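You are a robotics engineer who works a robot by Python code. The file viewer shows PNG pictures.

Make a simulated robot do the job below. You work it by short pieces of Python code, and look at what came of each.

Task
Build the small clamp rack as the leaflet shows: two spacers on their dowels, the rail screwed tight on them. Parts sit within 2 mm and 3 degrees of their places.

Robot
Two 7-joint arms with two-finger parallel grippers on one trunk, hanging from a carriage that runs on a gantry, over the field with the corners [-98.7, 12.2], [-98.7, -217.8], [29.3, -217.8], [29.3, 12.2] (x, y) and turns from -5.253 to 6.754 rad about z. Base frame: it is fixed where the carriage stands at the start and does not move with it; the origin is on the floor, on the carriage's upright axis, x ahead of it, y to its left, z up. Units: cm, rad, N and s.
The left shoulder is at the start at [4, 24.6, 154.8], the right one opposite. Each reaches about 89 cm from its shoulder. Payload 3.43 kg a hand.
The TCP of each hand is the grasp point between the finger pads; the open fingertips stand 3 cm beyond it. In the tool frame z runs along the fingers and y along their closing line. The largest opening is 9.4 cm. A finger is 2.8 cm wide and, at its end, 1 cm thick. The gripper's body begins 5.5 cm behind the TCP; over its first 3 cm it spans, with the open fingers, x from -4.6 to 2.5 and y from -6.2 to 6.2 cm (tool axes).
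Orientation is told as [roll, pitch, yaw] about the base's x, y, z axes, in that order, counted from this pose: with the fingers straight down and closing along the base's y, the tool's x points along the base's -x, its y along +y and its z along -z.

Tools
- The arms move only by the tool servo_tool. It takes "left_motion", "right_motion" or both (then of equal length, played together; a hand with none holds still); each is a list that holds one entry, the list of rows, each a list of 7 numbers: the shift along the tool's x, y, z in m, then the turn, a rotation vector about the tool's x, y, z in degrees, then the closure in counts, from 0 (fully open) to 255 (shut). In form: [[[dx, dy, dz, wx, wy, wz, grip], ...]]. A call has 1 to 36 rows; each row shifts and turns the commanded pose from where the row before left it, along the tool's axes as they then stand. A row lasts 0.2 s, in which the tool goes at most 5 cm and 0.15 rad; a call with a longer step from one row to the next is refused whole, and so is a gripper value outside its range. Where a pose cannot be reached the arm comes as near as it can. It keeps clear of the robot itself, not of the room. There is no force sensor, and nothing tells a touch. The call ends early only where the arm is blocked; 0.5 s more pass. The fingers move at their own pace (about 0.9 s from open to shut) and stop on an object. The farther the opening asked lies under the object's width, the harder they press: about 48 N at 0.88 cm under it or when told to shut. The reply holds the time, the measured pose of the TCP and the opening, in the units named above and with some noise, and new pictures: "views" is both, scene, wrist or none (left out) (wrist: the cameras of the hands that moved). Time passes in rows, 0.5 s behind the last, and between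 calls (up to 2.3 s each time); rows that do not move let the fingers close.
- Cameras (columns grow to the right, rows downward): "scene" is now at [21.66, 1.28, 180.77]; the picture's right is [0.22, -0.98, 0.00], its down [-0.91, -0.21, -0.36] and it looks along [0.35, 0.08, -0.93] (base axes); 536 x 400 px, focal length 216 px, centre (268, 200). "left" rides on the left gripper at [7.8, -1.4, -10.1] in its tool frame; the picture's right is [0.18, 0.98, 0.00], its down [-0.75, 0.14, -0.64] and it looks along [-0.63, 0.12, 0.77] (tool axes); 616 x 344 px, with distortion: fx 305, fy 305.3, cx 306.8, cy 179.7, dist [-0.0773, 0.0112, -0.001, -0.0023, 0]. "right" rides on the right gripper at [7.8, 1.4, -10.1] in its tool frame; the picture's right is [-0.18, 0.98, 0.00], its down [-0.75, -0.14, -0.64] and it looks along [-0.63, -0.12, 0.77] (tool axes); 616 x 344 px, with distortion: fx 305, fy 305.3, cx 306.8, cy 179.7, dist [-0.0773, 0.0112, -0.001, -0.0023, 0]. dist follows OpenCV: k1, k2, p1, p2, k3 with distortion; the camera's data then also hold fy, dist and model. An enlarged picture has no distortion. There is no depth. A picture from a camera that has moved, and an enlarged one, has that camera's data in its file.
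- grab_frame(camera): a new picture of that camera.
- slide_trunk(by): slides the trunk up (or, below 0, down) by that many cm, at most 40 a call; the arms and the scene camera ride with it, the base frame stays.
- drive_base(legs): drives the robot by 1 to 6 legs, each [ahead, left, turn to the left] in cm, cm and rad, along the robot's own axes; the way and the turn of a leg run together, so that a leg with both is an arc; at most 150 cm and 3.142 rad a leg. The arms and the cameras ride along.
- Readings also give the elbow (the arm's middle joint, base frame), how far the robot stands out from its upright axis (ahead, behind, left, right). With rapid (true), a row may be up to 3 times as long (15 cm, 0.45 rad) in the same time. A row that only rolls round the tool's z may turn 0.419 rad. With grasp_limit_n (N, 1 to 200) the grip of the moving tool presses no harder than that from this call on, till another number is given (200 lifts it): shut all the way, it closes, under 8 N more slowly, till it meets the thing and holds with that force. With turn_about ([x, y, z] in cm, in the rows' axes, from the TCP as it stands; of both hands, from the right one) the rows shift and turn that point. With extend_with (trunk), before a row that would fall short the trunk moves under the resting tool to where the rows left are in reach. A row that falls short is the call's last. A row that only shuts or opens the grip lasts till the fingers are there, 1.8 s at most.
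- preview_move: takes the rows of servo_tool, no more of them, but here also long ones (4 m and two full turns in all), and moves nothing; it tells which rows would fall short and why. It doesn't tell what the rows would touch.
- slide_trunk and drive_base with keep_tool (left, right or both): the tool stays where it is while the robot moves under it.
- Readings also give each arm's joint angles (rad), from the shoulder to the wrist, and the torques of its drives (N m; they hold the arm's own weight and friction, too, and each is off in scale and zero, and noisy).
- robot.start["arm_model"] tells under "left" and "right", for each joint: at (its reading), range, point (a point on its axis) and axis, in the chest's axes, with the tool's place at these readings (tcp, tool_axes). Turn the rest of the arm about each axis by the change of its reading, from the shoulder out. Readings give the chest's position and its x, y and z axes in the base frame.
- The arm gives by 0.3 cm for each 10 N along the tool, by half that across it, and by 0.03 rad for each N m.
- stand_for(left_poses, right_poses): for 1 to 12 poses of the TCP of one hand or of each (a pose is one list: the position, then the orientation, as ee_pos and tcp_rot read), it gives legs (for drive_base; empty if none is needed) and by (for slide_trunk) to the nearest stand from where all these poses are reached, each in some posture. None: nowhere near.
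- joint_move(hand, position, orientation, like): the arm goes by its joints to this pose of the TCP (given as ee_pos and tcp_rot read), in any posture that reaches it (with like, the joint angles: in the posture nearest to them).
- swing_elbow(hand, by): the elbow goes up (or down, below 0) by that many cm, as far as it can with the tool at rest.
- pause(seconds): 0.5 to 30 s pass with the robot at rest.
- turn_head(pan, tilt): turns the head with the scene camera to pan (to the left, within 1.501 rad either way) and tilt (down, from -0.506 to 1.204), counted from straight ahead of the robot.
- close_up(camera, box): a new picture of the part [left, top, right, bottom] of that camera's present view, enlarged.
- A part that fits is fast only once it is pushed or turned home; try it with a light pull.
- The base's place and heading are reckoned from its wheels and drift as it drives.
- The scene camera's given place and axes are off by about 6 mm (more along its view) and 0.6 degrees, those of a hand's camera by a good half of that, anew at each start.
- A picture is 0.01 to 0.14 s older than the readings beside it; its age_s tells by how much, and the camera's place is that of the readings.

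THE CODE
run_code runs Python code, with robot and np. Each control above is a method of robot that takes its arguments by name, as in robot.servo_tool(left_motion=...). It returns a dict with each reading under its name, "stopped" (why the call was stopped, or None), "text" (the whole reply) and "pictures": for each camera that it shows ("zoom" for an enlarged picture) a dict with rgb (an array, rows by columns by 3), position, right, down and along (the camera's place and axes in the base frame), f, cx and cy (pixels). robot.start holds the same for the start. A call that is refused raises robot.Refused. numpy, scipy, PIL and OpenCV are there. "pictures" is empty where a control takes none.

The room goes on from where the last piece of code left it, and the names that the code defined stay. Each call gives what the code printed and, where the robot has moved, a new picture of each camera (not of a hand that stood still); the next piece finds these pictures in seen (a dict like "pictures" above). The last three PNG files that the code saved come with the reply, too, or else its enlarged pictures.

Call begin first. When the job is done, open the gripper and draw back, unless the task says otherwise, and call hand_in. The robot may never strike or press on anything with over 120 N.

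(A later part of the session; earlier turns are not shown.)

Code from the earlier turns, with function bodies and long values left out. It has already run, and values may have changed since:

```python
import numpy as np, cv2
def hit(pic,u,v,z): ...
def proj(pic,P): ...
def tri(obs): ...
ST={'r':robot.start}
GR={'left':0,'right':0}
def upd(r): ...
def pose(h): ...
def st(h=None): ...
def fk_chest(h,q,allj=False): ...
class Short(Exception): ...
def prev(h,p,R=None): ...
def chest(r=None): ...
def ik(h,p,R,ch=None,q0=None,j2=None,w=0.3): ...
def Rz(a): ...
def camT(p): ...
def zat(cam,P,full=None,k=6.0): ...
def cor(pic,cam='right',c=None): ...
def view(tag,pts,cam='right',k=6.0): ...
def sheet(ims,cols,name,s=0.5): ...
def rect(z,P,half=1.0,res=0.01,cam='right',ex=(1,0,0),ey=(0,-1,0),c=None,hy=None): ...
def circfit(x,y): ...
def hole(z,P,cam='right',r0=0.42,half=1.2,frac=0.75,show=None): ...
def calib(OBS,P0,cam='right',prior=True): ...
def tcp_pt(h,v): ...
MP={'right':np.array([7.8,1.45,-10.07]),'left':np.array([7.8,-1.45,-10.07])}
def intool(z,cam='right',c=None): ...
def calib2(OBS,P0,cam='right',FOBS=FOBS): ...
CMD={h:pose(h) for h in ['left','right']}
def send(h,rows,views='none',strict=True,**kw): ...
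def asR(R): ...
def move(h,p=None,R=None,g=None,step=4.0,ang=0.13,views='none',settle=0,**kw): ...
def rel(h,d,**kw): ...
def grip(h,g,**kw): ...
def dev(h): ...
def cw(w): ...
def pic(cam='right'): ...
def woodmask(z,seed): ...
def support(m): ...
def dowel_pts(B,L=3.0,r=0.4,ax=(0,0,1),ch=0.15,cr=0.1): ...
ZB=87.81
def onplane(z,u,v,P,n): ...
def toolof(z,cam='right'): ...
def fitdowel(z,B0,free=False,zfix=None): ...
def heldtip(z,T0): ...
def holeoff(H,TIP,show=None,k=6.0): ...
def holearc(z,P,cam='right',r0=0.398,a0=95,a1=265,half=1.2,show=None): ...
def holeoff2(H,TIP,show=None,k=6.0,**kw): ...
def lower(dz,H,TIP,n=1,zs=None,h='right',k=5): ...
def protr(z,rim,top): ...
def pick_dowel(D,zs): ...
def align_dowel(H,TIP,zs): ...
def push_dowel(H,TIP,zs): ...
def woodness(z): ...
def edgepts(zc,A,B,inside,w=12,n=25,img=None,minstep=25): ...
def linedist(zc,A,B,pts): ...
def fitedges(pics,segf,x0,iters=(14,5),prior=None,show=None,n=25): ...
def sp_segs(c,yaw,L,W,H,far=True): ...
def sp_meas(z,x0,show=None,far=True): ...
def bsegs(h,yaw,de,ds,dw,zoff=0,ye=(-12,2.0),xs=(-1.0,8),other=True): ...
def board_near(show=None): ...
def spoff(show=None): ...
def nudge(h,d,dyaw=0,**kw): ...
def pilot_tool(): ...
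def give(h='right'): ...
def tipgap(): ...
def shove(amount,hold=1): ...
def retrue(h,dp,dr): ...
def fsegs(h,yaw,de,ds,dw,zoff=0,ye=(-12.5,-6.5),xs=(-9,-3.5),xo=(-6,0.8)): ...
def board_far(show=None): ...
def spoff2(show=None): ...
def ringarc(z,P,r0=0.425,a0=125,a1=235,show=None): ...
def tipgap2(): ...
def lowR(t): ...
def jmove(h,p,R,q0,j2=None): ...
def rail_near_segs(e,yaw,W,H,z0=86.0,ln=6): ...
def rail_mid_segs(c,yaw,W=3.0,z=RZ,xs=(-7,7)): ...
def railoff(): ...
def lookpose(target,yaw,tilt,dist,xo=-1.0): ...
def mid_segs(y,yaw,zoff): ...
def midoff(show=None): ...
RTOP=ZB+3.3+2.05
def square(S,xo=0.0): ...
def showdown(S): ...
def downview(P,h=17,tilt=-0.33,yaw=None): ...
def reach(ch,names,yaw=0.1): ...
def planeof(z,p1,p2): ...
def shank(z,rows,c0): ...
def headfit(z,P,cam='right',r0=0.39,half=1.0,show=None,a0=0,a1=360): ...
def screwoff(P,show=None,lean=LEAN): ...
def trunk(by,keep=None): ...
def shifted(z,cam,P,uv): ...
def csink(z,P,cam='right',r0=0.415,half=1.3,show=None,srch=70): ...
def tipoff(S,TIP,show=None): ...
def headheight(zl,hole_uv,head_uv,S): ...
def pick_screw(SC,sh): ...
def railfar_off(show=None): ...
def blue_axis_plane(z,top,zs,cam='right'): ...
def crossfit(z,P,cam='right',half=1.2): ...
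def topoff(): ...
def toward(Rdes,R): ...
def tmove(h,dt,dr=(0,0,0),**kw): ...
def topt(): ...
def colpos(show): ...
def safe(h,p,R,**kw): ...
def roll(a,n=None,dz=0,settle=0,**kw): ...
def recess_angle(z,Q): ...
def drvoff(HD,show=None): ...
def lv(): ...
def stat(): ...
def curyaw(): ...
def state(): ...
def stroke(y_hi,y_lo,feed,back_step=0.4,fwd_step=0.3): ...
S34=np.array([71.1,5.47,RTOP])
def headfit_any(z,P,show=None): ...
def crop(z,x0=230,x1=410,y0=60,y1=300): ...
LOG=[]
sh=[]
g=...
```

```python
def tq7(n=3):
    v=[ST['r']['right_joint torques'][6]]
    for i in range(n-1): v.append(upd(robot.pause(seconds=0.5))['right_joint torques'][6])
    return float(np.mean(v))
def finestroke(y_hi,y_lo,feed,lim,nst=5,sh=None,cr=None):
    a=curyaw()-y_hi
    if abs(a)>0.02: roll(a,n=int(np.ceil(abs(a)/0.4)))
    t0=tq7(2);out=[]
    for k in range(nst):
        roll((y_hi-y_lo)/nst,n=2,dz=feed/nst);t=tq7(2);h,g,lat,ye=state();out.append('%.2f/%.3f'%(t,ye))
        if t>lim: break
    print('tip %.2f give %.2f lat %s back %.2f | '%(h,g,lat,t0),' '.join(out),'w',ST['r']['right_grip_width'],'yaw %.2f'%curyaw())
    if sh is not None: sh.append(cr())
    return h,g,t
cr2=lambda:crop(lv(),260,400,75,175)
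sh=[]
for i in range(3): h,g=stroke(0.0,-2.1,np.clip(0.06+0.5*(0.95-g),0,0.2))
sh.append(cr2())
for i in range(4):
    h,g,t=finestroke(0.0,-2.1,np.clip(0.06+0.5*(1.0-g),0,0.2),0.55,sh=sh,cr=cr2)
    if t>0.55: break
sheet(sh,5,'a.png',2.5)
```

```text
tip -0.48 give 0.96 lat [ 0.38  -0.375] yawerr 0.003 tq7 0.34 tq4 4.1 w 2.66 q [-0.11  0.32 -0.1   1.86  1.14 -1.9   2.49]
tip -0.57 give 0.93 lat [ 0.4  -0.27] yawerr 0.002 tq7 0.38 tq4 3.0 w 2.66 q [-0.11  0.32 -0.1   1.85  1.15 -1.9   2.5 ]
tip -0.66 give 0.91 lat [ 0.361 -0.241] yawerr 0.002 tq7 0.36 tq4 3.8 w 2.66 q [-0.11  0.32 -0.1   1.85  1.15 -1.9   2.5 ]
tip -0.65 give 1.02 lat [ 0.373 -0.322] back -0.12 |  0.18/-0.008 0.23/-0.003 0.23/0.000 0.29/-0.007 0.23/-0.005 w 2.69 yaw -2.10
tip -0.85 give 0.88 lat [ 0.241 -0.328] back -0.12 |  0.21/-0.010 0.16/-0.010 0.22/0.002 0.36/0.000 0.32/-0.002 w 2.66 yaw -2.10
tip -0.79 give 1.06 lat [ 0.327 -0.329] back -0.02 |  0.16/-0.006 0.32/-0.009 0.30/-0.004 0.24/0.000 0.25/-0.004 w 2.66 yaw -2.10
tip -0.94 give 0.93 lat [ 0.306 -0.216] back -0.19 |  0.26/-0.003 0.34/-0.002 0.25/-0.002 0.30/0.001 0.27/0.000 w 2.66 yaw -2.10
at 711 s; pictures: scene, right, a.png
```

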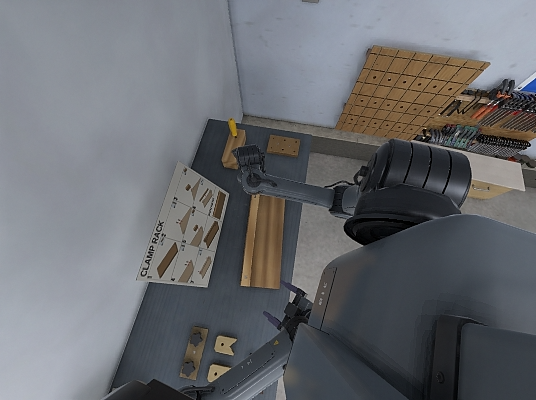

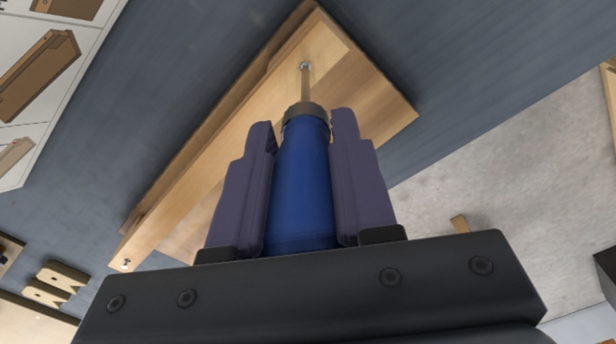

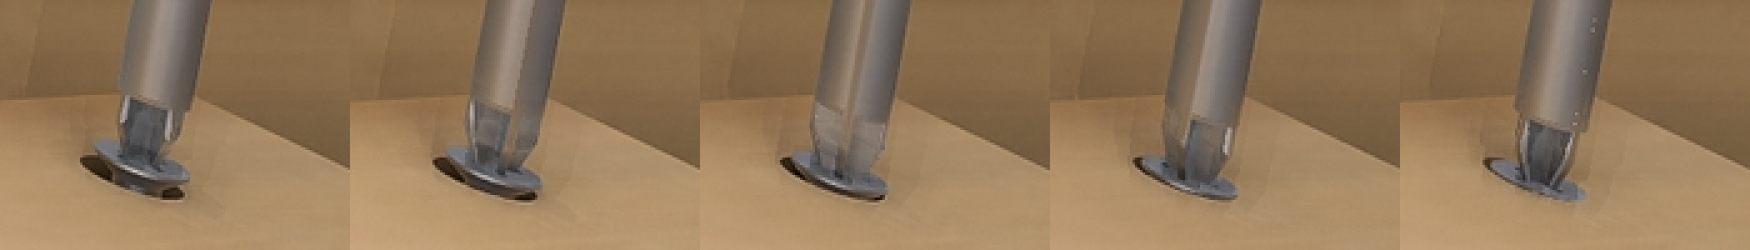

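```python
rel('right',[0,0,-0.2],step=0.2);sh=[]
h,g,t=finestroke(0.0,-2.1,0.05,0.6,nst=10,sh=sh,cr=cr2)
sh.append(cv2.resize(zat('right',S34,k=6)['rgb'][60:260,170:450],None,fx=0.5,fy=0.5));sheet(sh,5,'a.png',3)
```

```text
tip -0.83 give 1.28 lat [ 0.27 -0.27] back -0.10 |  0.44/0.003 0.47/0.007 0.53/0.007 0.33/0.010 0.66/0.004 w 2.65 yaw -1.05
at 722 s; pictures: scene, right
```

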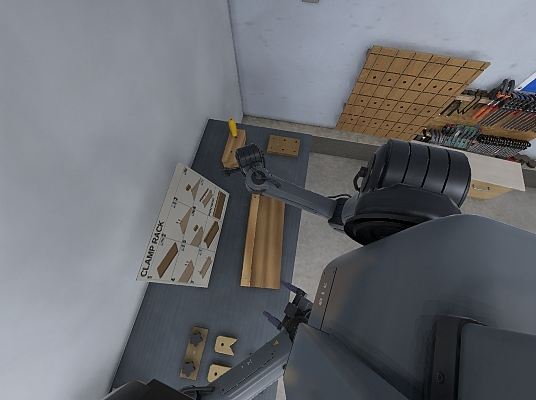

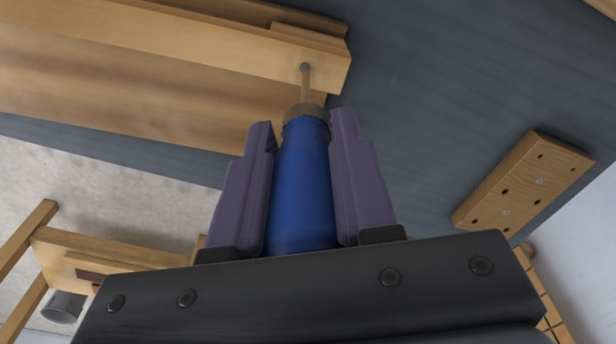

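```python
def pair():
    a=cv2.resize(cr2(),None,fx=2.2,fy=2.2,interpolation=cv2.INTER_CUBIC);z=zat('right',S34,k=6);b=cv2.resize(rect(z,S34,0.9,0.006),(308,308));c=zat('right',tcp_pt('right',[1,0,-1]),k=3)['rgb'];c=cv2.resize(c,(308,173));return np.vstack([a,b,c])
sh=[pair()]
for k in range(3):
    roll(0.2,n=2);t=tq7(3);h,g,lat,ye=state();print('tq %.2f yawerr %.3f give %.2f w %.2f'%(t,ye,g,ST['r']['right_grip_width']));sh.append(pair())
    if t>0.95: break
sheet(sh,4,'a.png',1)
```

```text
tq 0.78 yawerr 0.013 give 1.28 w 2.65
STOPPED: stopped (right hand): the arm was blocked; the commanded pose is now the measured one
tq 0.16 yawerr -0.003 give 1.46 w 2.65
tq -0.17 yawerr -0.010 give 1.44 w 2.65
at 729 s; pictures: scene, right, a.png
```

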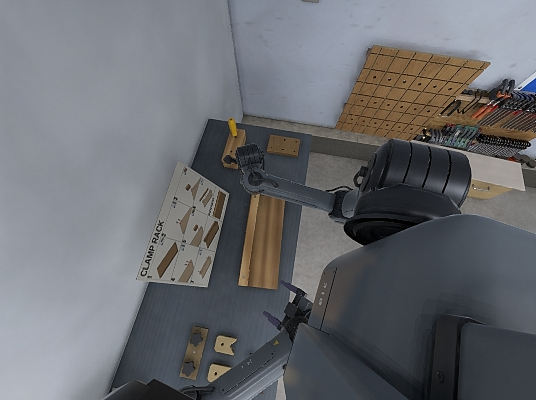

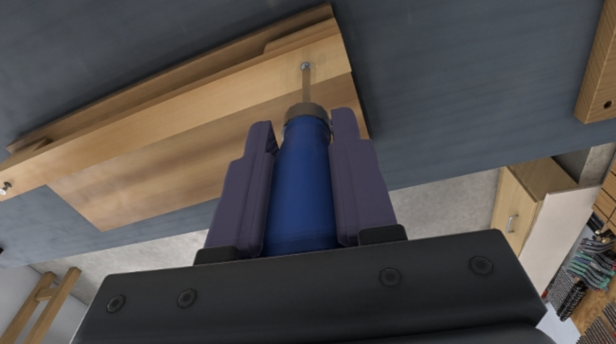

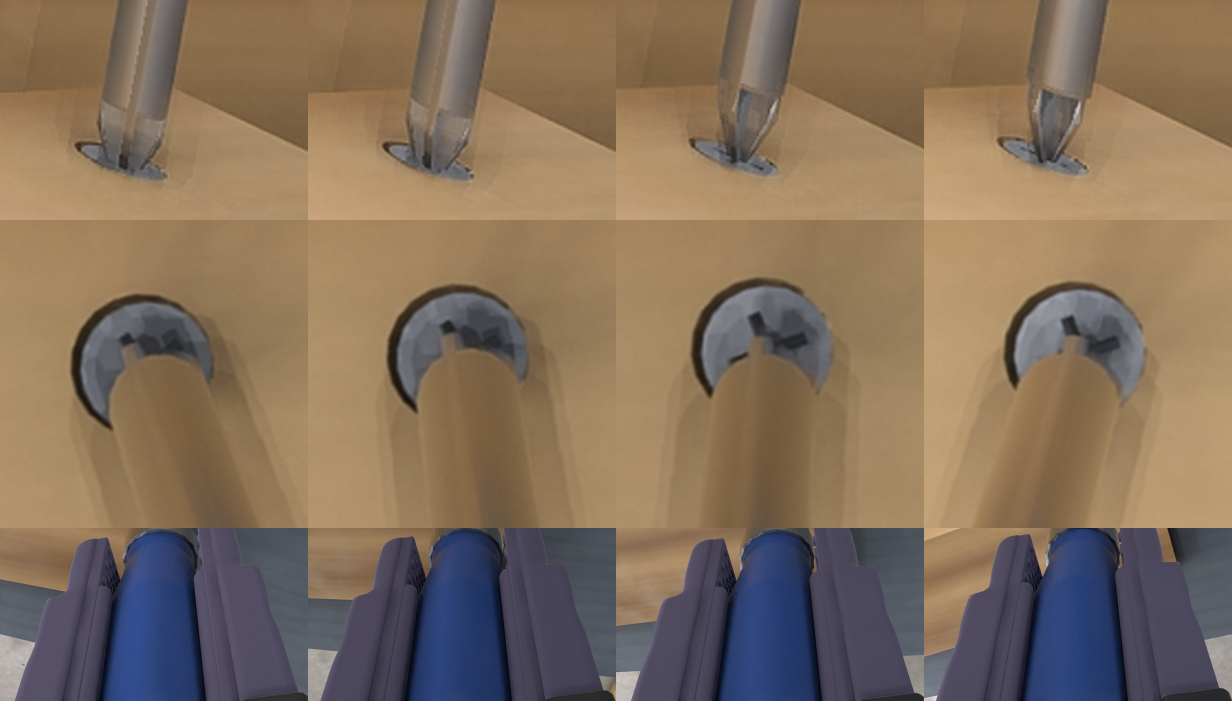

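```python
CMD['right']=pose('right');st('right')
rel('right',[0,0,1.6],step=0.6);p,R=CMD['right'];move('right',p,[0,0,-1.3],settle=1);stat()
zl=lv();zr=zat('right',S34,k=6);sheet([cv2.resize(zl['rgb'][60:260,230:430],None,fx=3,fy=3,interpolation=cv2.INTER_CUBIC),cv2.resize(zr['rgb'][100:300,210:410],None,fx=3,fy=3,interpolation=cv2.INTER_CUBIC)],2,'a.png',1)
```

```text
right [71.07, 5.81, 106.49] [0.006, -0.005, -1.66] w 2.65 q [-0.127, 0.267, -0.044, 1.868, 1.019, -1.868, 2.119] tq [8.18, 5.36, 1.87, 7.82, 0.02, -0.18, -0.15] el [61.17, -26.01, 121.96]
t 728.7 base [27.69, -22.7, 1.381] chest [27.94, -22.28, 154.73]
tipz 0.86 dev [-0.03 -0.15 -0.26] [-0.001  0.001  0.005] tq [10.95, 6.44, 3.24, 9.99, -0.08, 0.09, -0.08] q7 1.838 w 2.66
at 731 s; pictures: scene, right, a.png
```

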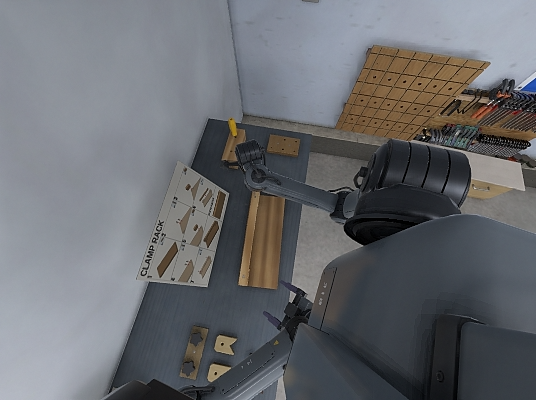

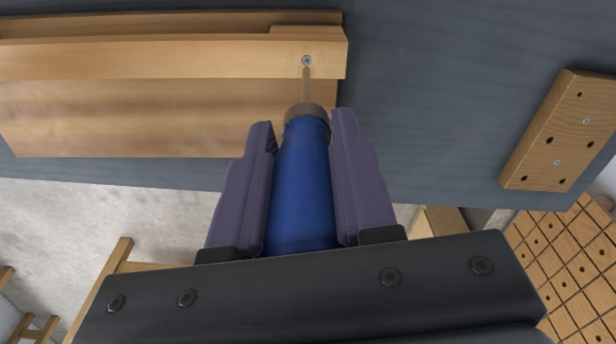

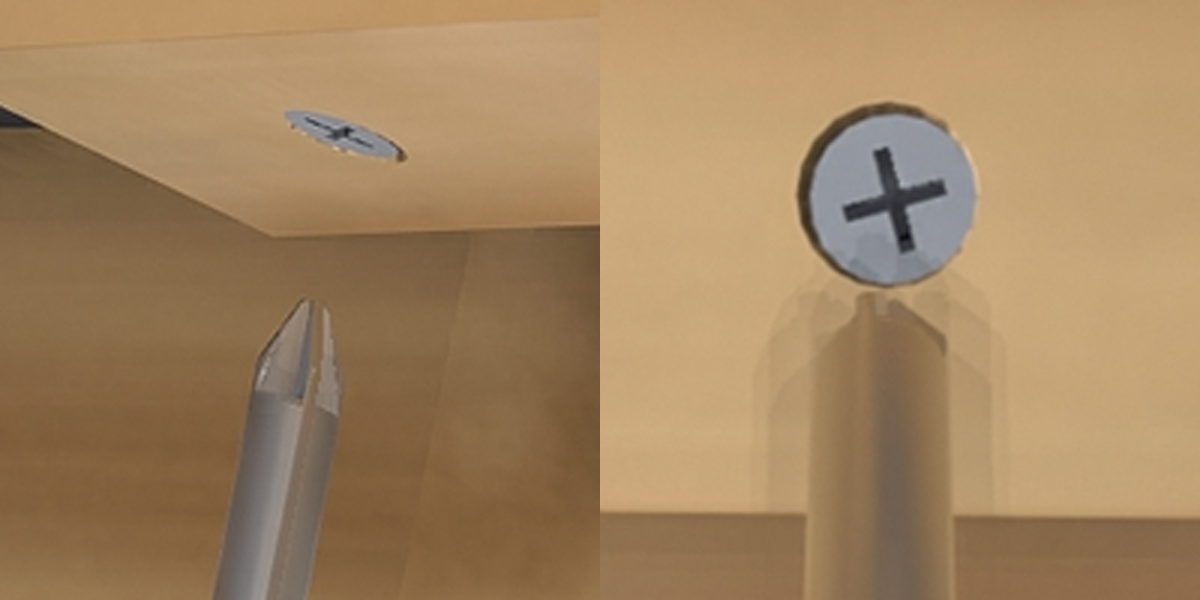

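```python
Rr=cor(zr);Hh=hit(Rr,210+(895-600)/3,100+199/3,RTOP);Ll,off=shifted(zl,'left',Hh,(230+343/3,60+133/3))
tp,e=tri([(Rr,210+(882-600)/3,100+305/3),(Ll,230+309/3,60+300/3)]);p,R=toolof(zr);DTIP=R.T@(tp-p);print('tip',tp,e,DTIP,tp-Hh)
S34=Hh.copy();RA2=recess_angle(zr,headfit(zr,Hh)[0]);BL=(RA2-0.31+1.66+np.pi/4)%(np.pi/2)-np.pi/4;print('recess',RA2,'blade',BL)
retrue('right',[0,-0.1,-0.2],[0,0,0])
rel('right',[0,0,2.5],step=1.5)
safe('right',[58,3,110.5],[0,0,-0.6],step=3);safe('right',[46,3,110.5],[0,0,-0.1],step=3)
safe('right',[37.7,3.0,110.2],[0,0,0.0],step=3,settle=1);st('right')
zr=zat('right',[37.7,3.0,94],k=4);zl=zat('left',[37.7,3.0,94],k=6);sheet([zl['rgb'],zr['rgb']],2,'a.png',1)
```

```text
tip [71.059  5.6   94.638] [0.0351007556485522, 0.03510075564856044] [-0.074  0.093 13.338] [-0.049  0.005  1.478]
recess 0.3275802611265423 blade 0.1067839343316459
right [37.57, 2.81, 109.75] [-0.001, 0.0, 0.001] w 2.66 q [-0.061, 0.276, -0.908, 2.119, 0.396, -1.887, 1.934] tq [7.07, -3.96, 2.18, 10.65, 0.0, 0.22, -0.1] el [59.57, -24.53, 121.53]
t 735.7 base [27.69, -22.7, 1.381] chest [27.9, -22.29, 154.72]
at 736 s; pictures: scene, right, a.png
```

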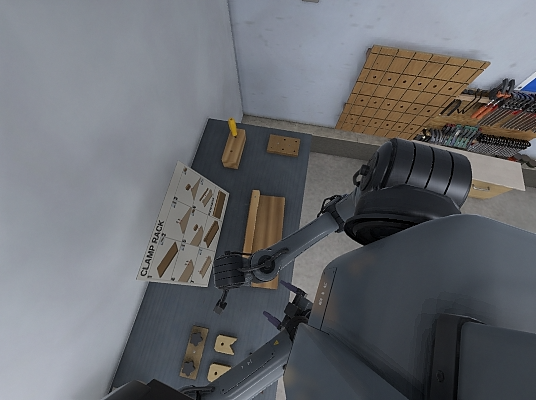

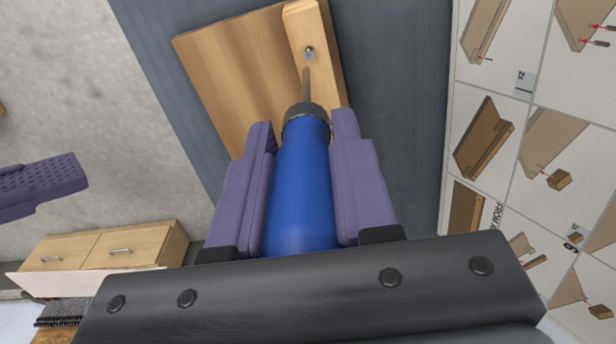

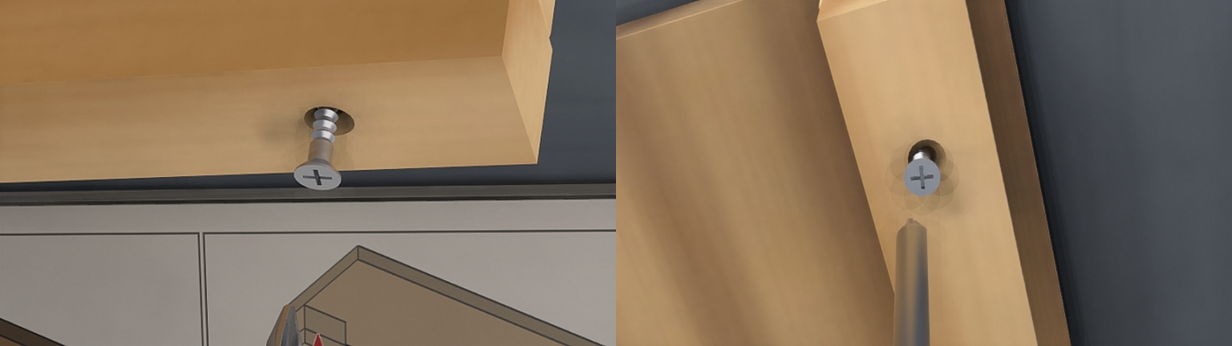

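```python
Hh=hit(cor(zr),308,158,RTOP);Ll,off=shifted(zl,'left',Hh,(330,121));hd,e=tri([(cor(zr),306,177),(Ll,317,177)]);print(Hh,hd,e)
S12=Hh.copy();HD1=hd.copy()
d,z=drvoff(HD1);ra=recess_angle(z,headfit(z,HD1)[0]);yaw=(ra-BL+np.pi/4)%(np.pi/2)-np.pi/4;print('yaw',yaw)
move('right',CMD['right'][0]+[0.75*d[0],0.75*d[1],d[2]+1.1],[0,0,yaw],settle=1);d,z=drvoff(HD1)
rel('right',[0.65*d[0],0.65*d[1],d[2]+0.5],settle=1);d,z=drvoff(HD1)
for i in range(6):
    if np.hypot(*d[:2])<0.06: break
    rel('right',[0.55*d[0],0.55*d[1],-0.02],settle=1);d,z=drvoff(HD1)
fl=pic('left');u,v=proj(cor(fl,'left'),S12+[0,0,0.8]);BOX=BOX1=[round(u-51.3),round(v-28.7),round(u+51.3),round(v+28.7)]
cr1=lambda:crop(lv(),230,410,80,290)
sh=[cr1()]
for dz in (-d[2]-0.05,0.2,0.2,0.2):
    rel('right',[0,0,-dz],step=0.15);stat();sh.append(cr1())
sheet(sh,5,'a.png',2)
```

```text
[37.598  3.088 93.16 ] [37.667  3.023 94.172] [0.0004747636456328737, 0.0004747636456368724]
head [37.67   3.018 94.172] r 0.386 e 0.002 67 off [-0.111  0.203 -2.352] recess -0.073 yaw 0.002 cam-cmd [-0.024 -0.249 -0.338]
yaw -0.17944883329830097
head [37.542  3.036 94.172] r 0.385 e 0.003 68 off [-0.078  0.093 -1.429] recess -0.074 yaw -0.176 cam-cmd [-0.1   -0.242 -0.01 ]
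head [37.545  2.955 94.172] r 0.387 e 0.002 46 off [ 0.098 -0.047 -0.52 ] recess -0.070 yaw -0.175 cam-cmd [-0.248 -0.256  0.011]
head [37.548  2.952 94.172] r 0.385 e 0.003 49 off [-0.015 -0.057 -0.411] recess -0.067 yaw -0.175 cam-cmd [-0.166 -0.213 -0.079]
tipz 1.16 dev [-0.29  -0.377 -0.058] [-0.    -0.001  0.006] tq [6.8, -4.16, 2.13, 11.27, 0.11, 0.12, -0.2] q7 2.063 w 2.66
tipz 1.01 dev [-0.25  -0.227  0.072] [-0.004 -0.003  0.004] tq [7.88, -3.65, 1.64, 11.0, -0.11, 0.27, -0.11] q7 2.056 w 2.66
tipz 0.81 dev [-0.2   -0.327  0.192] [-0.003 -0.005  0.006] tq [6.66, -4.37, 2.31, 9.97, 0.04, 0.25, -0.16] q7 2.058 w 2.66
tipz 0.89 dev [-0.18  -0.297  0.392] [-0.004 -0.003  0.004] tq [6.35, -1.99, 0.97, 8.51, 0.0, 0.45, -0.08] q7 2.054 w 2.66
at 741 s; pictures: scene, right, a.png
```

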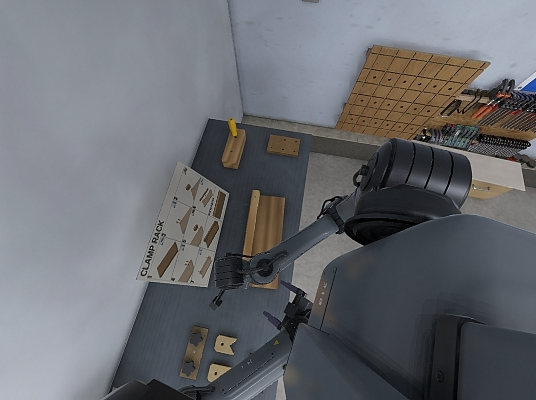

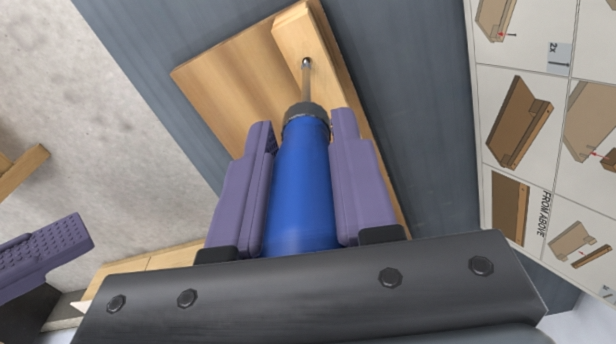

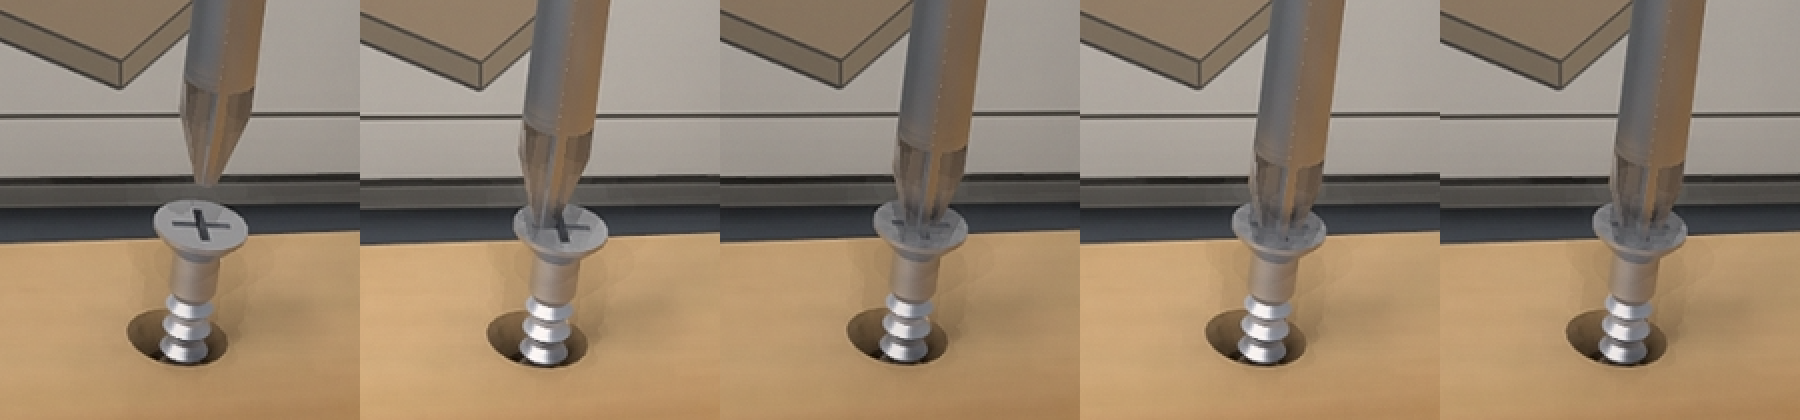

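```python
rel('right',[0,0,-0.35],step=0.2);stat();roll(curyaw()+0.9,n=3,dz=0.02);stat();sh=[];LOG=[];g=0.8
for i in range(13):
    h,g=stroke(1.2,-0.9,np.clip(0.06+0.5*(0.85-g),0,0.2))
    if i%3==2: sh.append(cr1())
    if g>1.25 or ST['r']['right_joint torques'][6]>0.5: break
sh.append(cr1());sheet(sh,5,'a.png',2)
```

```text
tipz 0.91 dev [-0.18  -0.147  0.732] [-0.011 -0.003  0.003] tq [5.96, -0.61, 2.23, 5.3, -0.07, 1.26, -0.15] q7 2.051 w 2.66
tipz 0.85 dev [-0.03  -0.187  0.712] [-0.003  0.004  0.014] tq [6.1, -1.41, 2.36, 6.82, 0.32, 1.13, 0.01] q7 2.641 w 2.66
tip 0.78 give 0.70 lat [-0.029 -0.216] yawerr 0.015 tq7 0.04 tq4 5.2 w 2.66 q [ 0.03  0.3  -1.05  2.02  0.71 -1.84  2.64]
tip 0.78 give 0.83 lat [-0.004 -0.141] yawerr 0.014 tq7 0.21 tq4 3.6 w 2.66 q [ 0.03  0.3  -1.04  2.02  0.71 -1.85  2.63]
tip 0.70 give 0.82 lat [-0.009 -0.08 ] yawerr 0.021 tq7 0.19 tq4 3.0 w 2.66 q [ 0.03  0.3  -1.05  2.02  0.72 -1.84  2.63]
tip 0.55 give 0.75 lat [-0.078 -0.165] yawerr 0.014 tq7 0.11 tq4 2.9 w 2.66 q [ 0.03  0.3  -1.05  2.02  0.72 -1.84  2.63]
tip 0.52 give 0.83 lat [-0.141 -0.172] yawerr 0.021 tq7 0.19 tq4 4.0 w 2.66 q [ 0.04  0.3  -1.05  2.01  0.72 -1.85  2.62]
tip 0.53 give 0.91 lat [-0.059 -0.108] yawerr 0.015 tq7 0.34 tq4 2.1 w 2.66 q [ 0.02  0.3  -1.05  2.02  0.73 -1.83  2.62]
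tip 0.47 give 0.87 lat [-0.086 -0.141] yawerr 0.017 tq7 0.03 tq4 3.9 w 2.66 q [ 0.03  0.3  -1.06  2.01  0.74 -1.84  2.62]
tip 0.39 give 0.84 lat [ 0.009 -0.133] yawerr 0.021 tq7 0.13 tq4 3.3 w 2.66 q [ 0.03  0.3  -1.06  2.01  0.74 -1.84  2.61]
tip 0.34 give 0.86 lat [ 0.012 -0.271] yawerr 0.017 tq7 0.25 tq4 3.1 w 2.66 q [ 0.03  0.3  -1.05  2.01  0.74 -1.84  2.62]
tip 0.27 give 0.84 lat [-0.001 -0.17 ] yawerr 0.016 tq7 0.31 tq4 3.7 w 2.66 q [ 0.02  0.3  -1.04  2.01  0.74 -1.83  2.61]
tip 0.24 give 0.88 lat [-0.05  -0.152] yawerr 0.015 tq7 0.30 tq4 2.7 w 2.66 q [ 0.02  0.3  -1.05  2.01  0.74 -1.83  2.61]
tip 0.26 give 0.94 lat [ 0.002 -0.153] yawerr 0.017 tq7 0.12 tq4 1.8 w 2.66 q [ 0.02  0.3  -1.05  2.01  0.74 -1.83  2.61]
tip 0.19 give 0.89 lat [-0.031 -0.183] yawerr 0.012 tq7 0.26 tq4 3.3 w 2.66 q [ 0.02  0.3  -1.05  2.    0.74 -1.83  2.61]
at 790 s; pictures: scene, right, a.png
```

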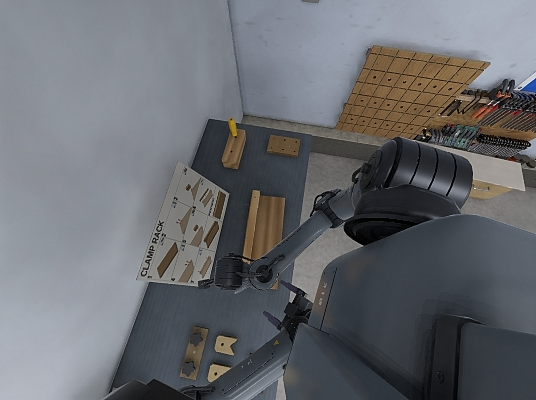

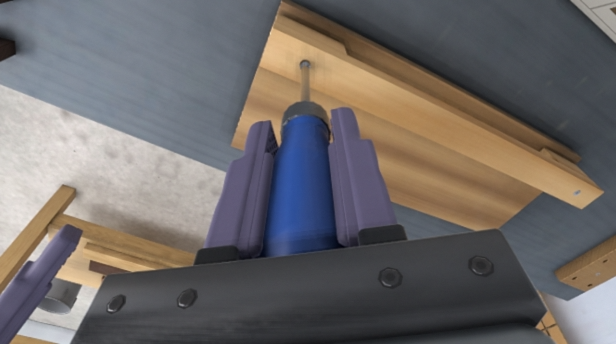

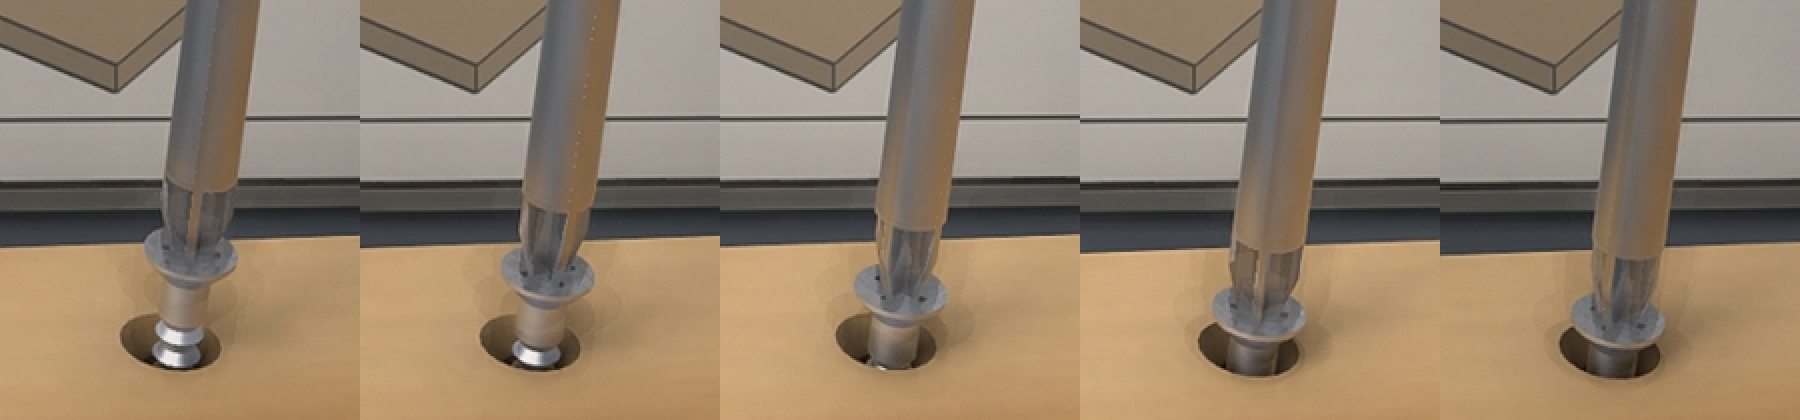

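```python
sh=[]
for i in range(4):
    h,g=stroke(1.2,-0.9,np.clip(0.055+0.5*(0.85-g),0,0.2));sh.append(cr1())
    if g>1.25 or ST['r']['right_joint torques'][6]>0.5: break
sheet(sh,5,'a.png',2)
BY=0.072;ux=np.array([np.cos(BY),np.sin(BY),0]);uy=np.array([-np.sin(BY),np.cos(BY),0])
PH=np.array([*S12[:2],ZB])+1.5*ux-10.5*uy
for yaw,tilt in [(1.2,0.8),(1.0,0.7),(0.8,0.7),(0.6,0.7)]:
    pl,Rl=lookpose(PH+[0,0,1.2],yaw,tilt,3.0,xo=0);print(yaw,tilt,pl,'cam',pl+Rl@MP['left'],'wrist',pl-19*Rl[:,2]);prev('left',pl,Rl)
```

```text
tip 0.09 give 0.82 lat [ 0.042 -0.142] yawerr 0.018 tq7 0.29 tq4 2.7 w 2.66 q [ 0.01  0.3  -1.04  2.    0.72 -1.82  2.62]
tip 0.05 give 0.85 lat [-0.07  -0.103] yawerr 0.020 tq7 0.23 tq4 3.9 w 2.66 q [ 0.02  0.3  -1.05  2.    0.75 -1.83  2.59]
tip -0.13 give 0.73 lat [-0.158 -0.143] yawerr 0.021 tq7 0.13 tq4 3.6 w 2.66 q [ 0.02  0.29 -1.04  2.    0.75 -1.83  2.59]
tip -0.20 give 0.78 lat [-0.095 -0.134] yawerr 0.015 tq7 0.20 tq4 3.0 w 2.66 q [ 0.02  0.3  -1.04  2.    0.74 -1.82  2.6 ]
1.2 0.8 [39.069 -9.282 91.1  ] cam [ 35.834 -21.606  92.521] wrist [ 34.131 -21.986 104.338]
every row is in reach
1.0 0.7 [38.805 -8.903 91.305] cam [ 33.297 -20.165  93.982] wrist [ 32.192 -19.203 105.837]
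left hand would fall short: row 5 (row 5: joint 3 at its end (1 is at the shoulder); short by 1.0 cm and 0.017 rad; another posture of the arm reaches the last pose; with extend_with the robot looks for a place from which the rows are in reach)
0.8 0.7 [38.503 -8.663 91.305] cam [ 30.867 -18.606  93.982] wrist [ 29.975 -17.444 105.837]
left hand would fall short: row 4, 5 (row 4: joint 3, 7 at its end (1 is at the shoulder); short by 1.3 cm and 0.035 rad; another posture of the arm reaches the last pose; with extend_with the robot looks for a place from which the rows are in reach)
0.6 0.7 [38.254 -8.368 91.305] cam [ 28.795 -16.596  93.982] wrist [ 28.152 -15.279 105.837]
left hand would fall short: row 4, 5 (row 4: joint 3, 7 at its end (1 is at the shoulder); short by 3.6 cm and 0.122 rad; another posture of the arm reaches the last pose; with extend_with the robot looks for a place from which the rows are in reach)
at 805 s; pictures: scene, a.png
```

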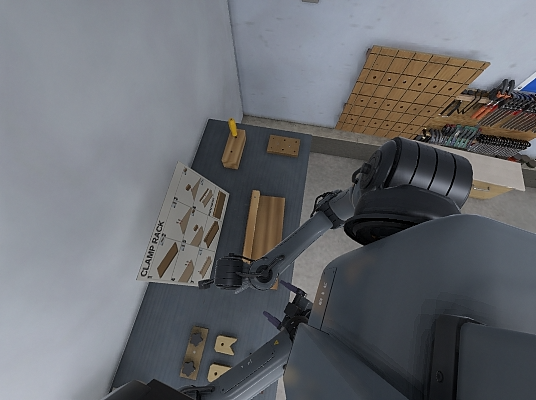

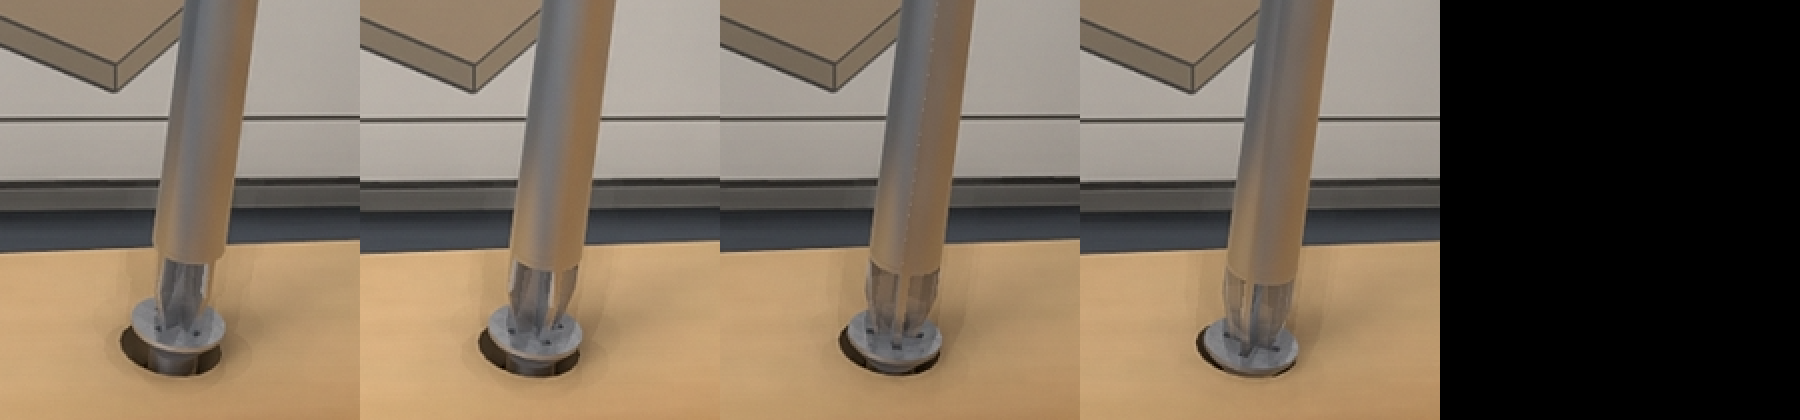

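```python
CMD['left']=pose('left');grip('left',255)
pl,Rl=lookpose(PH+[0,0,1.2],1.2,0.8,3.0,xo=0)
move('left',pl+[0,0,4],Rl,step=3);move('left',pl+[0,0,0.6],Rl,step=1.5,settle=1);st('left');d0=dev('left')[0];print(d0)
for i in range(6):
    rel('left',[0,0,-0.3],step=0.3);print(pose('left')[0],dev('left')[0]-d0,ST['r']['left_joint torques'])
    if (dev('left')[0]-d0)[2]>0.45: break
zl=zat('left',S12,k=6);sheet([zl['rgb'][::-1,::-1],zat('scene',PH,k=6)['rgb']],2,'a.png',1)
```

```text
left [39.14, -9.13, 91.8] [-0.002, -0.8, 1.203] w 0.01 q [0.641, -0.258, -2.505, 1.346, -0.372, -1.538, 2.719] tq [6.45, -9.65, 4.68, 3.84, 0.35, -0.46, 0.01] el [17.98, 1.34, 127.38]
t 808.6 base [27.69, -22.7, 1.381] chest [27.91, -22.47, 154.74]
[0.071 0.152 0.1  ]
[39.1  -9.26 91.52] [-0.04 -0.13  0.02] [5.55, -9.74, 4.72, 3.6, 0.39, -0.62, -0.01]
[39.13 -9.19 91.22] [-0.01 -0.06  0.02] [5.5, -9.96, 4.66, 3.5, 0.43, -0.54, 0.0]
[39.04 -9.11 90.93] [-0.1   0.02  0.03] [5.34, -10.31, 4.59, 3.25, 0.5, -0.46, 0.0]
[39.31 -9.21 91.05] [ 0.17 -0.08  0.45] [3.81, -7.41, 2.89, 2.27, 0.2, 0.7, -0.04]
[39.22 -9.28 90.79] [ 0.08 -0.15  0.49] [2.54, -4.73, 1.41, 1.16, -0.08, 1.73, 0.01]
at 812 s; pictures: scene, left, a.png
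```

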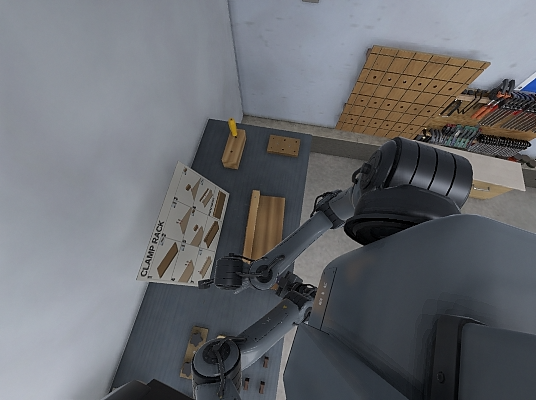

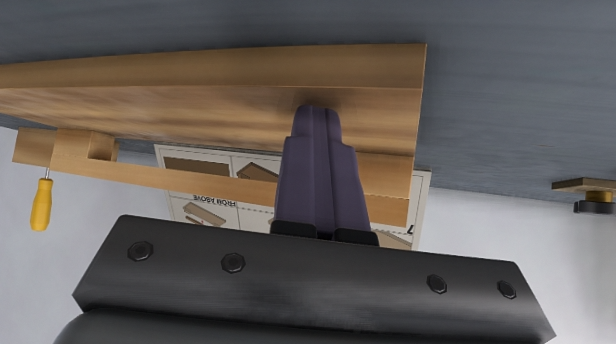

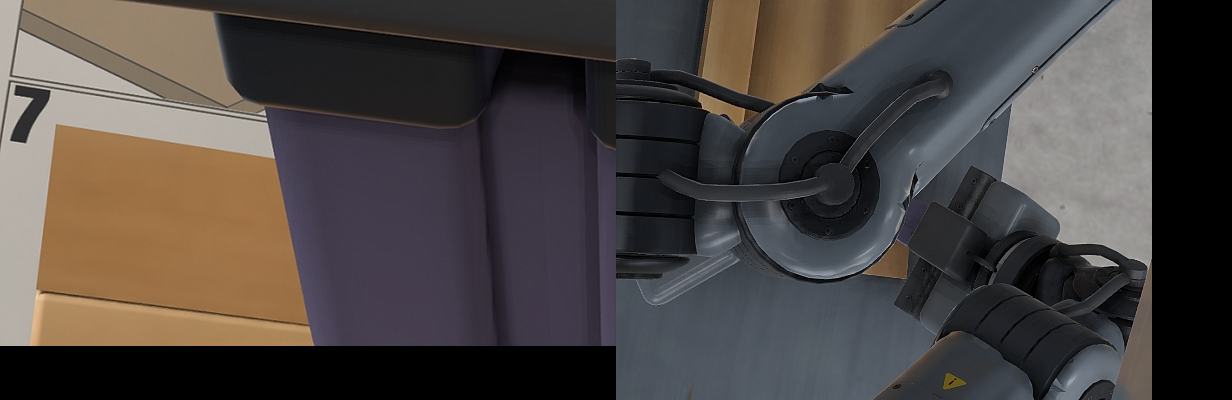

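```python
print([l for l in ST['r']['text'].split('\n') if 'allow' in l])
g_=GR['right'];print(robot.preview_move(right_motion=[[[0,0,0,0,0,-14,g_]]*5])['text'])
def headpic(S):
    z=zat('right',S,k=6);p,R=toolof(z);q=p+R@DTIP;return cv2.resize(rect(z,[q[0],q[1],RTOP],0.7,0.007),(200,200))
def tighten(S,y_hi,y_lo,nst,lim,sh,feed=0.03):
    a=curyaw()-y_hi
    if abs(a)>0.02: roll(a,n=int(np.ceil(abs(a)/0.35)))
    h0,g,lat,ye=state();print('start tip %.2f give %.2f tq %.2f'%(h0,g,ST['r']['right_joint torques'][6]))
    for k in range(nst):
        roll((y_hi-y_lo)/nst,n=2,dz=feed/nst);t=[ST['r']['right_joint torques'][6]]
        for j in range(2):
            r=upd(robot.pause(seconds=0.5));t.append(r['right_joint torques'][6])
            if r.get('stopped'): CMD['right']=pose('right');CMD['left']=pose('left');raise Short('stopped')
        h,g,lat,ye=state();t=np.mean(t);print('  yaw %.2f tq %.2f yawerr %.3f tip %.2f give %.2f w %.2f'%(curyaw(),t,ye,h,g,ST['r']['right_grip_width']))
        im=headpic(S);cv2.putText(im,'%.2f'%t,(3,15),0,0.5,(255,0,0));sh.append(im)
        if t>lim: return True
    return False
rel('right',[0,0,-0.35],step=0.2);sh=[]
done=tighten(S12,0.1,-1.0,4,0.62,sh)
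if not done: done=tighten(S12,0.1,-1.0,4,0.62,sh)
if not done: done=tighten(S12,0.1,-1.0,4,0.62,sh)
sheet(sh,6,'a.png',1)
```

```text
["left joints allow a turn about the tool's z of: [0.0, -0.524]"]
every row is in reach
start tip -0.10 give 1.22 tq -0.11
  yaw -0.18 tq 0.27 yawerr 0.011 tip -0.06 give 1.27 w 2.66
  yaw -0.45 tq 0.29 yawerr 0.016 tip -0.01 give 1.33 w 2.66
  yaw -0.73 tq 0.30 yawerr 0.019 tip -0.12 give 1.22 w 2.66
  yaw -1.00 tq 0.27 yawerr 0.018 tip -0.06 give 1.29 w 2.66
start tip -0.13 give 1.22 tq -0.04
  yaw -0.18 tq 0.24 yawerr 0.014 tip -0.12 give 1.24 w 2.66
  yaw -0.45 tq 0.31 yawerr 0.014 tip -0.11 give 1.26 w 2.66
  yaw -0.73 tq 0.30 yawerr 0.019 tip -0.10 give 1.27 w 2.66
  yaw -1.00 tq 0.27 yawerr 0.016 tip -0.13 give 1.25 w 2.66
start tip -0.15 give 1.23 tq -0.04
  yaw -0.18 tq 0.23 yawerr 0.011 tip -0.20 give 1.19 w 2.66
  yaw -0.45 tq 0.31 yawerr 0.018 tip -0.24 give 1.16 w 2.66
  yaw -0.73 tq 0.21 yawerr 0.015 tip -0.20 give 1.21 w 2.66
  yaw -1.00 tq 0.26 yawerr 0.018 tip -0.23 give 1.19 w 2.66
at 838 s; pictures: scene, right, a.png
```

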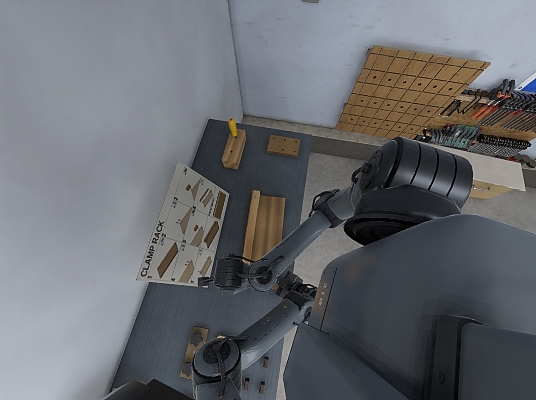

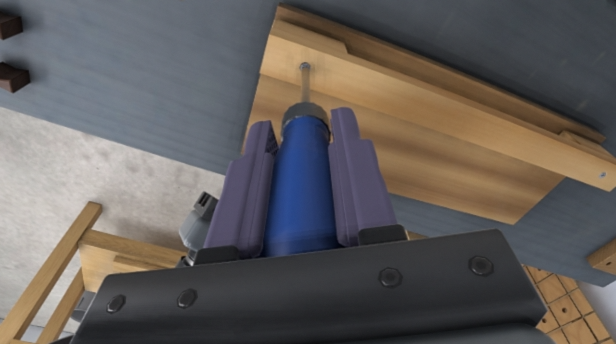

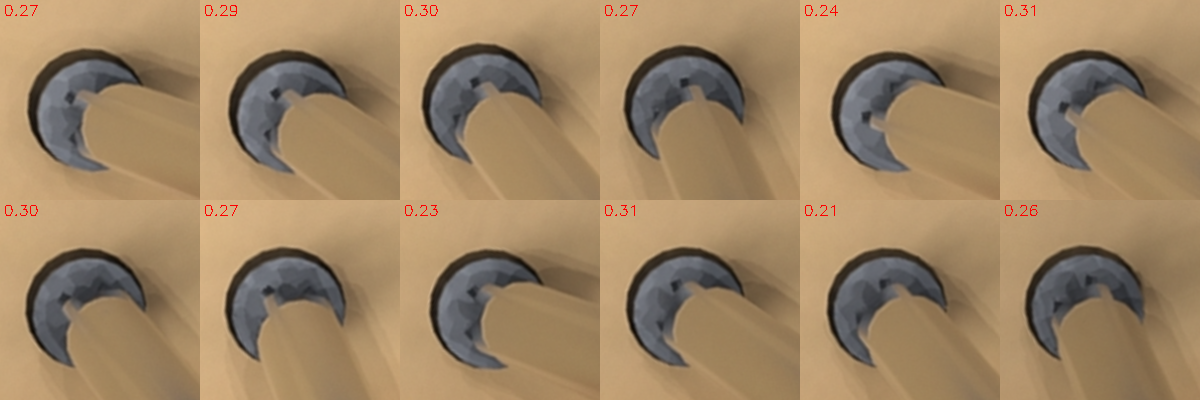

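```python
sh=[]
for i in range(4):
    done=tighten(S12,0.1,-1.0,5,0.6,sh,feed=0.04)
    if done: break
sheet(sh,5,'a.png',1)
```

```text
start tip -0.25 give 1.17 tq -0.08
  yaw -0.12 tq 0.16 yawerr 0.011 tip -0.20 give 1.23 w 2.66
  yaw -0.34 tq 0.34 yawerr 0.009 tip -0.25 give 1.18 w 2.66
  yaw -0.56 tq 0.33 yawerr 0.022 tip -0.23 give 1.21 w 2.66
  yaw -0.78 tq 0.39 yawerr 0.023 tip -0.28 give 1.16 w 2.66
  yaw -1.00 tq 0.69 yawerr 0.031 tip -0.20 give 1.25 w 2.66
at 848 s; pictures: scene, a.png
```

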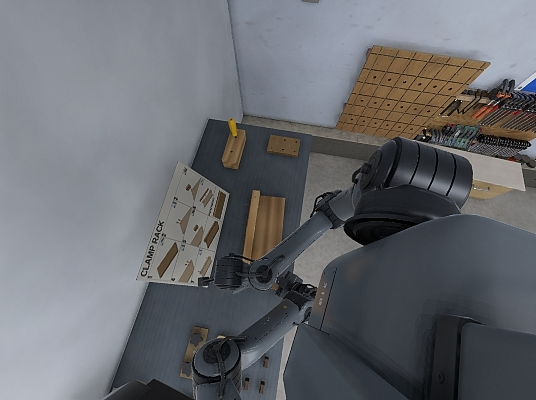

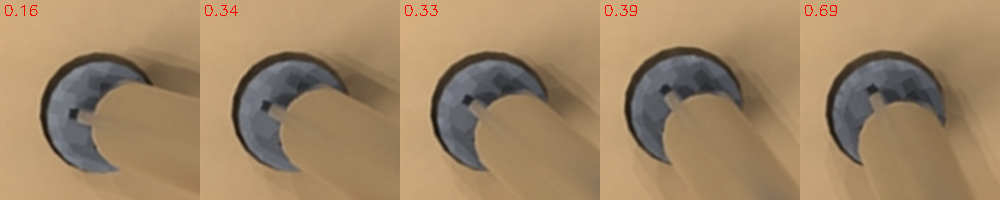

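```python
import inspect
print(CMD)
print(pose('right'), pose('left'))
```

```text
{'left': (array([39.069, -9.282, 90.2  ]), array([[-0.252, -0.932,  0.26 ],
       [-0.649,  0.362,  0.669],
       [-0.717, -0.   , -0.697]])), 'right': (array([ 37.62 ,   3.187, 105.044]), array([[-0.54 ,  0.841, -0.   ],
       [ 0.841,  0.54 ,  0.   ],
       [-0.   ,  0.   , -1.   ]]))}
(array([ 37.53,   3.18, 106.23]), array([[-0.566,  0.824,  0.002],
       [ 0.824,  0.566, -0.006],
       [-0.006, -0.002, -1.   ]])) (array([39.21, -9.28, 90.79]), array([[-0.246, -0.933,  0.264],
       [-0.646,  0.361,  0.672],
       [-0.722, -0.005, -0.692]]))
at 848 s; pictures: none, as the robot has not moved
```

```python
sh=[]
im=headpic(S12);sh.append(im)
y=curyaw();print(y, ST['r']['right_joint angles'], ST['r']['right_joint torques'])
try:
    r=tighten(S12,y,y-0.05,1,0.8,sh,feed=0.02)
    print(r)
except Short as e: print('short',e)
print(ST['r']['right_joint angles'])
sheet(sh,2,'a.png',2)
```

```text
-1.0000000000000004 [0.017, 0.293, -1.045, 1.993, 0.75, -1.815, 2.677] [3.3, 1.8, 1.05, 0.97, 0.71, 1.27, 0.71]
start tip -0.20 give 1.25 tq 0.71
  yaw -1.05 tq 0.55 yawerr 0.031 tip -0.25 give 1.23 w 2.66
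False
[0.028, 0.298, -1.061, 1.993, 0.768, -1.815, 2.724]
at 850 s; pictures: scene, a.png
```

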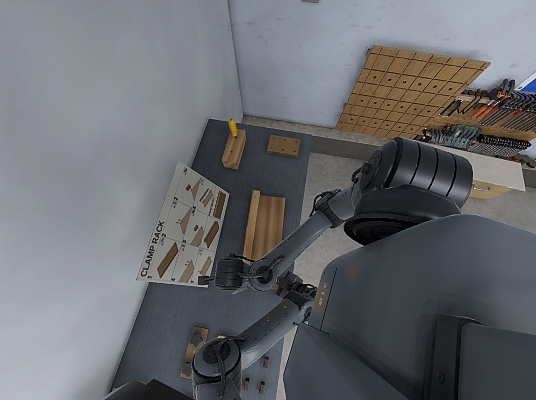

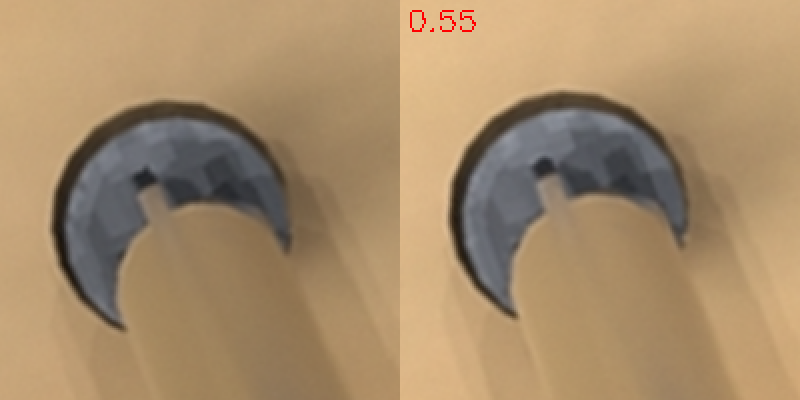

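```python
sh=[]
try:
    r=tighten(S12,-0.3,-0.7,5,0.78,sh,feed=0.03)
    print(r)
except Short as e: print('short',e)
print(ST['r']['right_joint angles'])
sheet(sh,3,'a.png',1.5)
```

```text
start tip -0.21 give 1.27 tq -0.17
  yaw -0.38 tq -0.16 yawerr 0.001 tip -0.30 give 1.18 w 2.66
  yaw -0.46 tq -0.15 yawerr 0.001 tip -0.24 give 1.25 w 2.66
  yaw -0.54 tq 0.44 yawerr 0.020 tip -0.25 give 1.24 w 2.66
  yaw -0.62 tq 0.59 yawerr 0.032 tip -0.28 give 1.22 w 2.66
  yaw -0.70 tq 0.60 yawerr 0.029 tip -0.25 give 1.26 w 2.66
False
[-0.017, 0.281, -0.998, 2.0, 0.665, -1.803, 2.417]
at 860 s; pictures: scene, right, a.png
```

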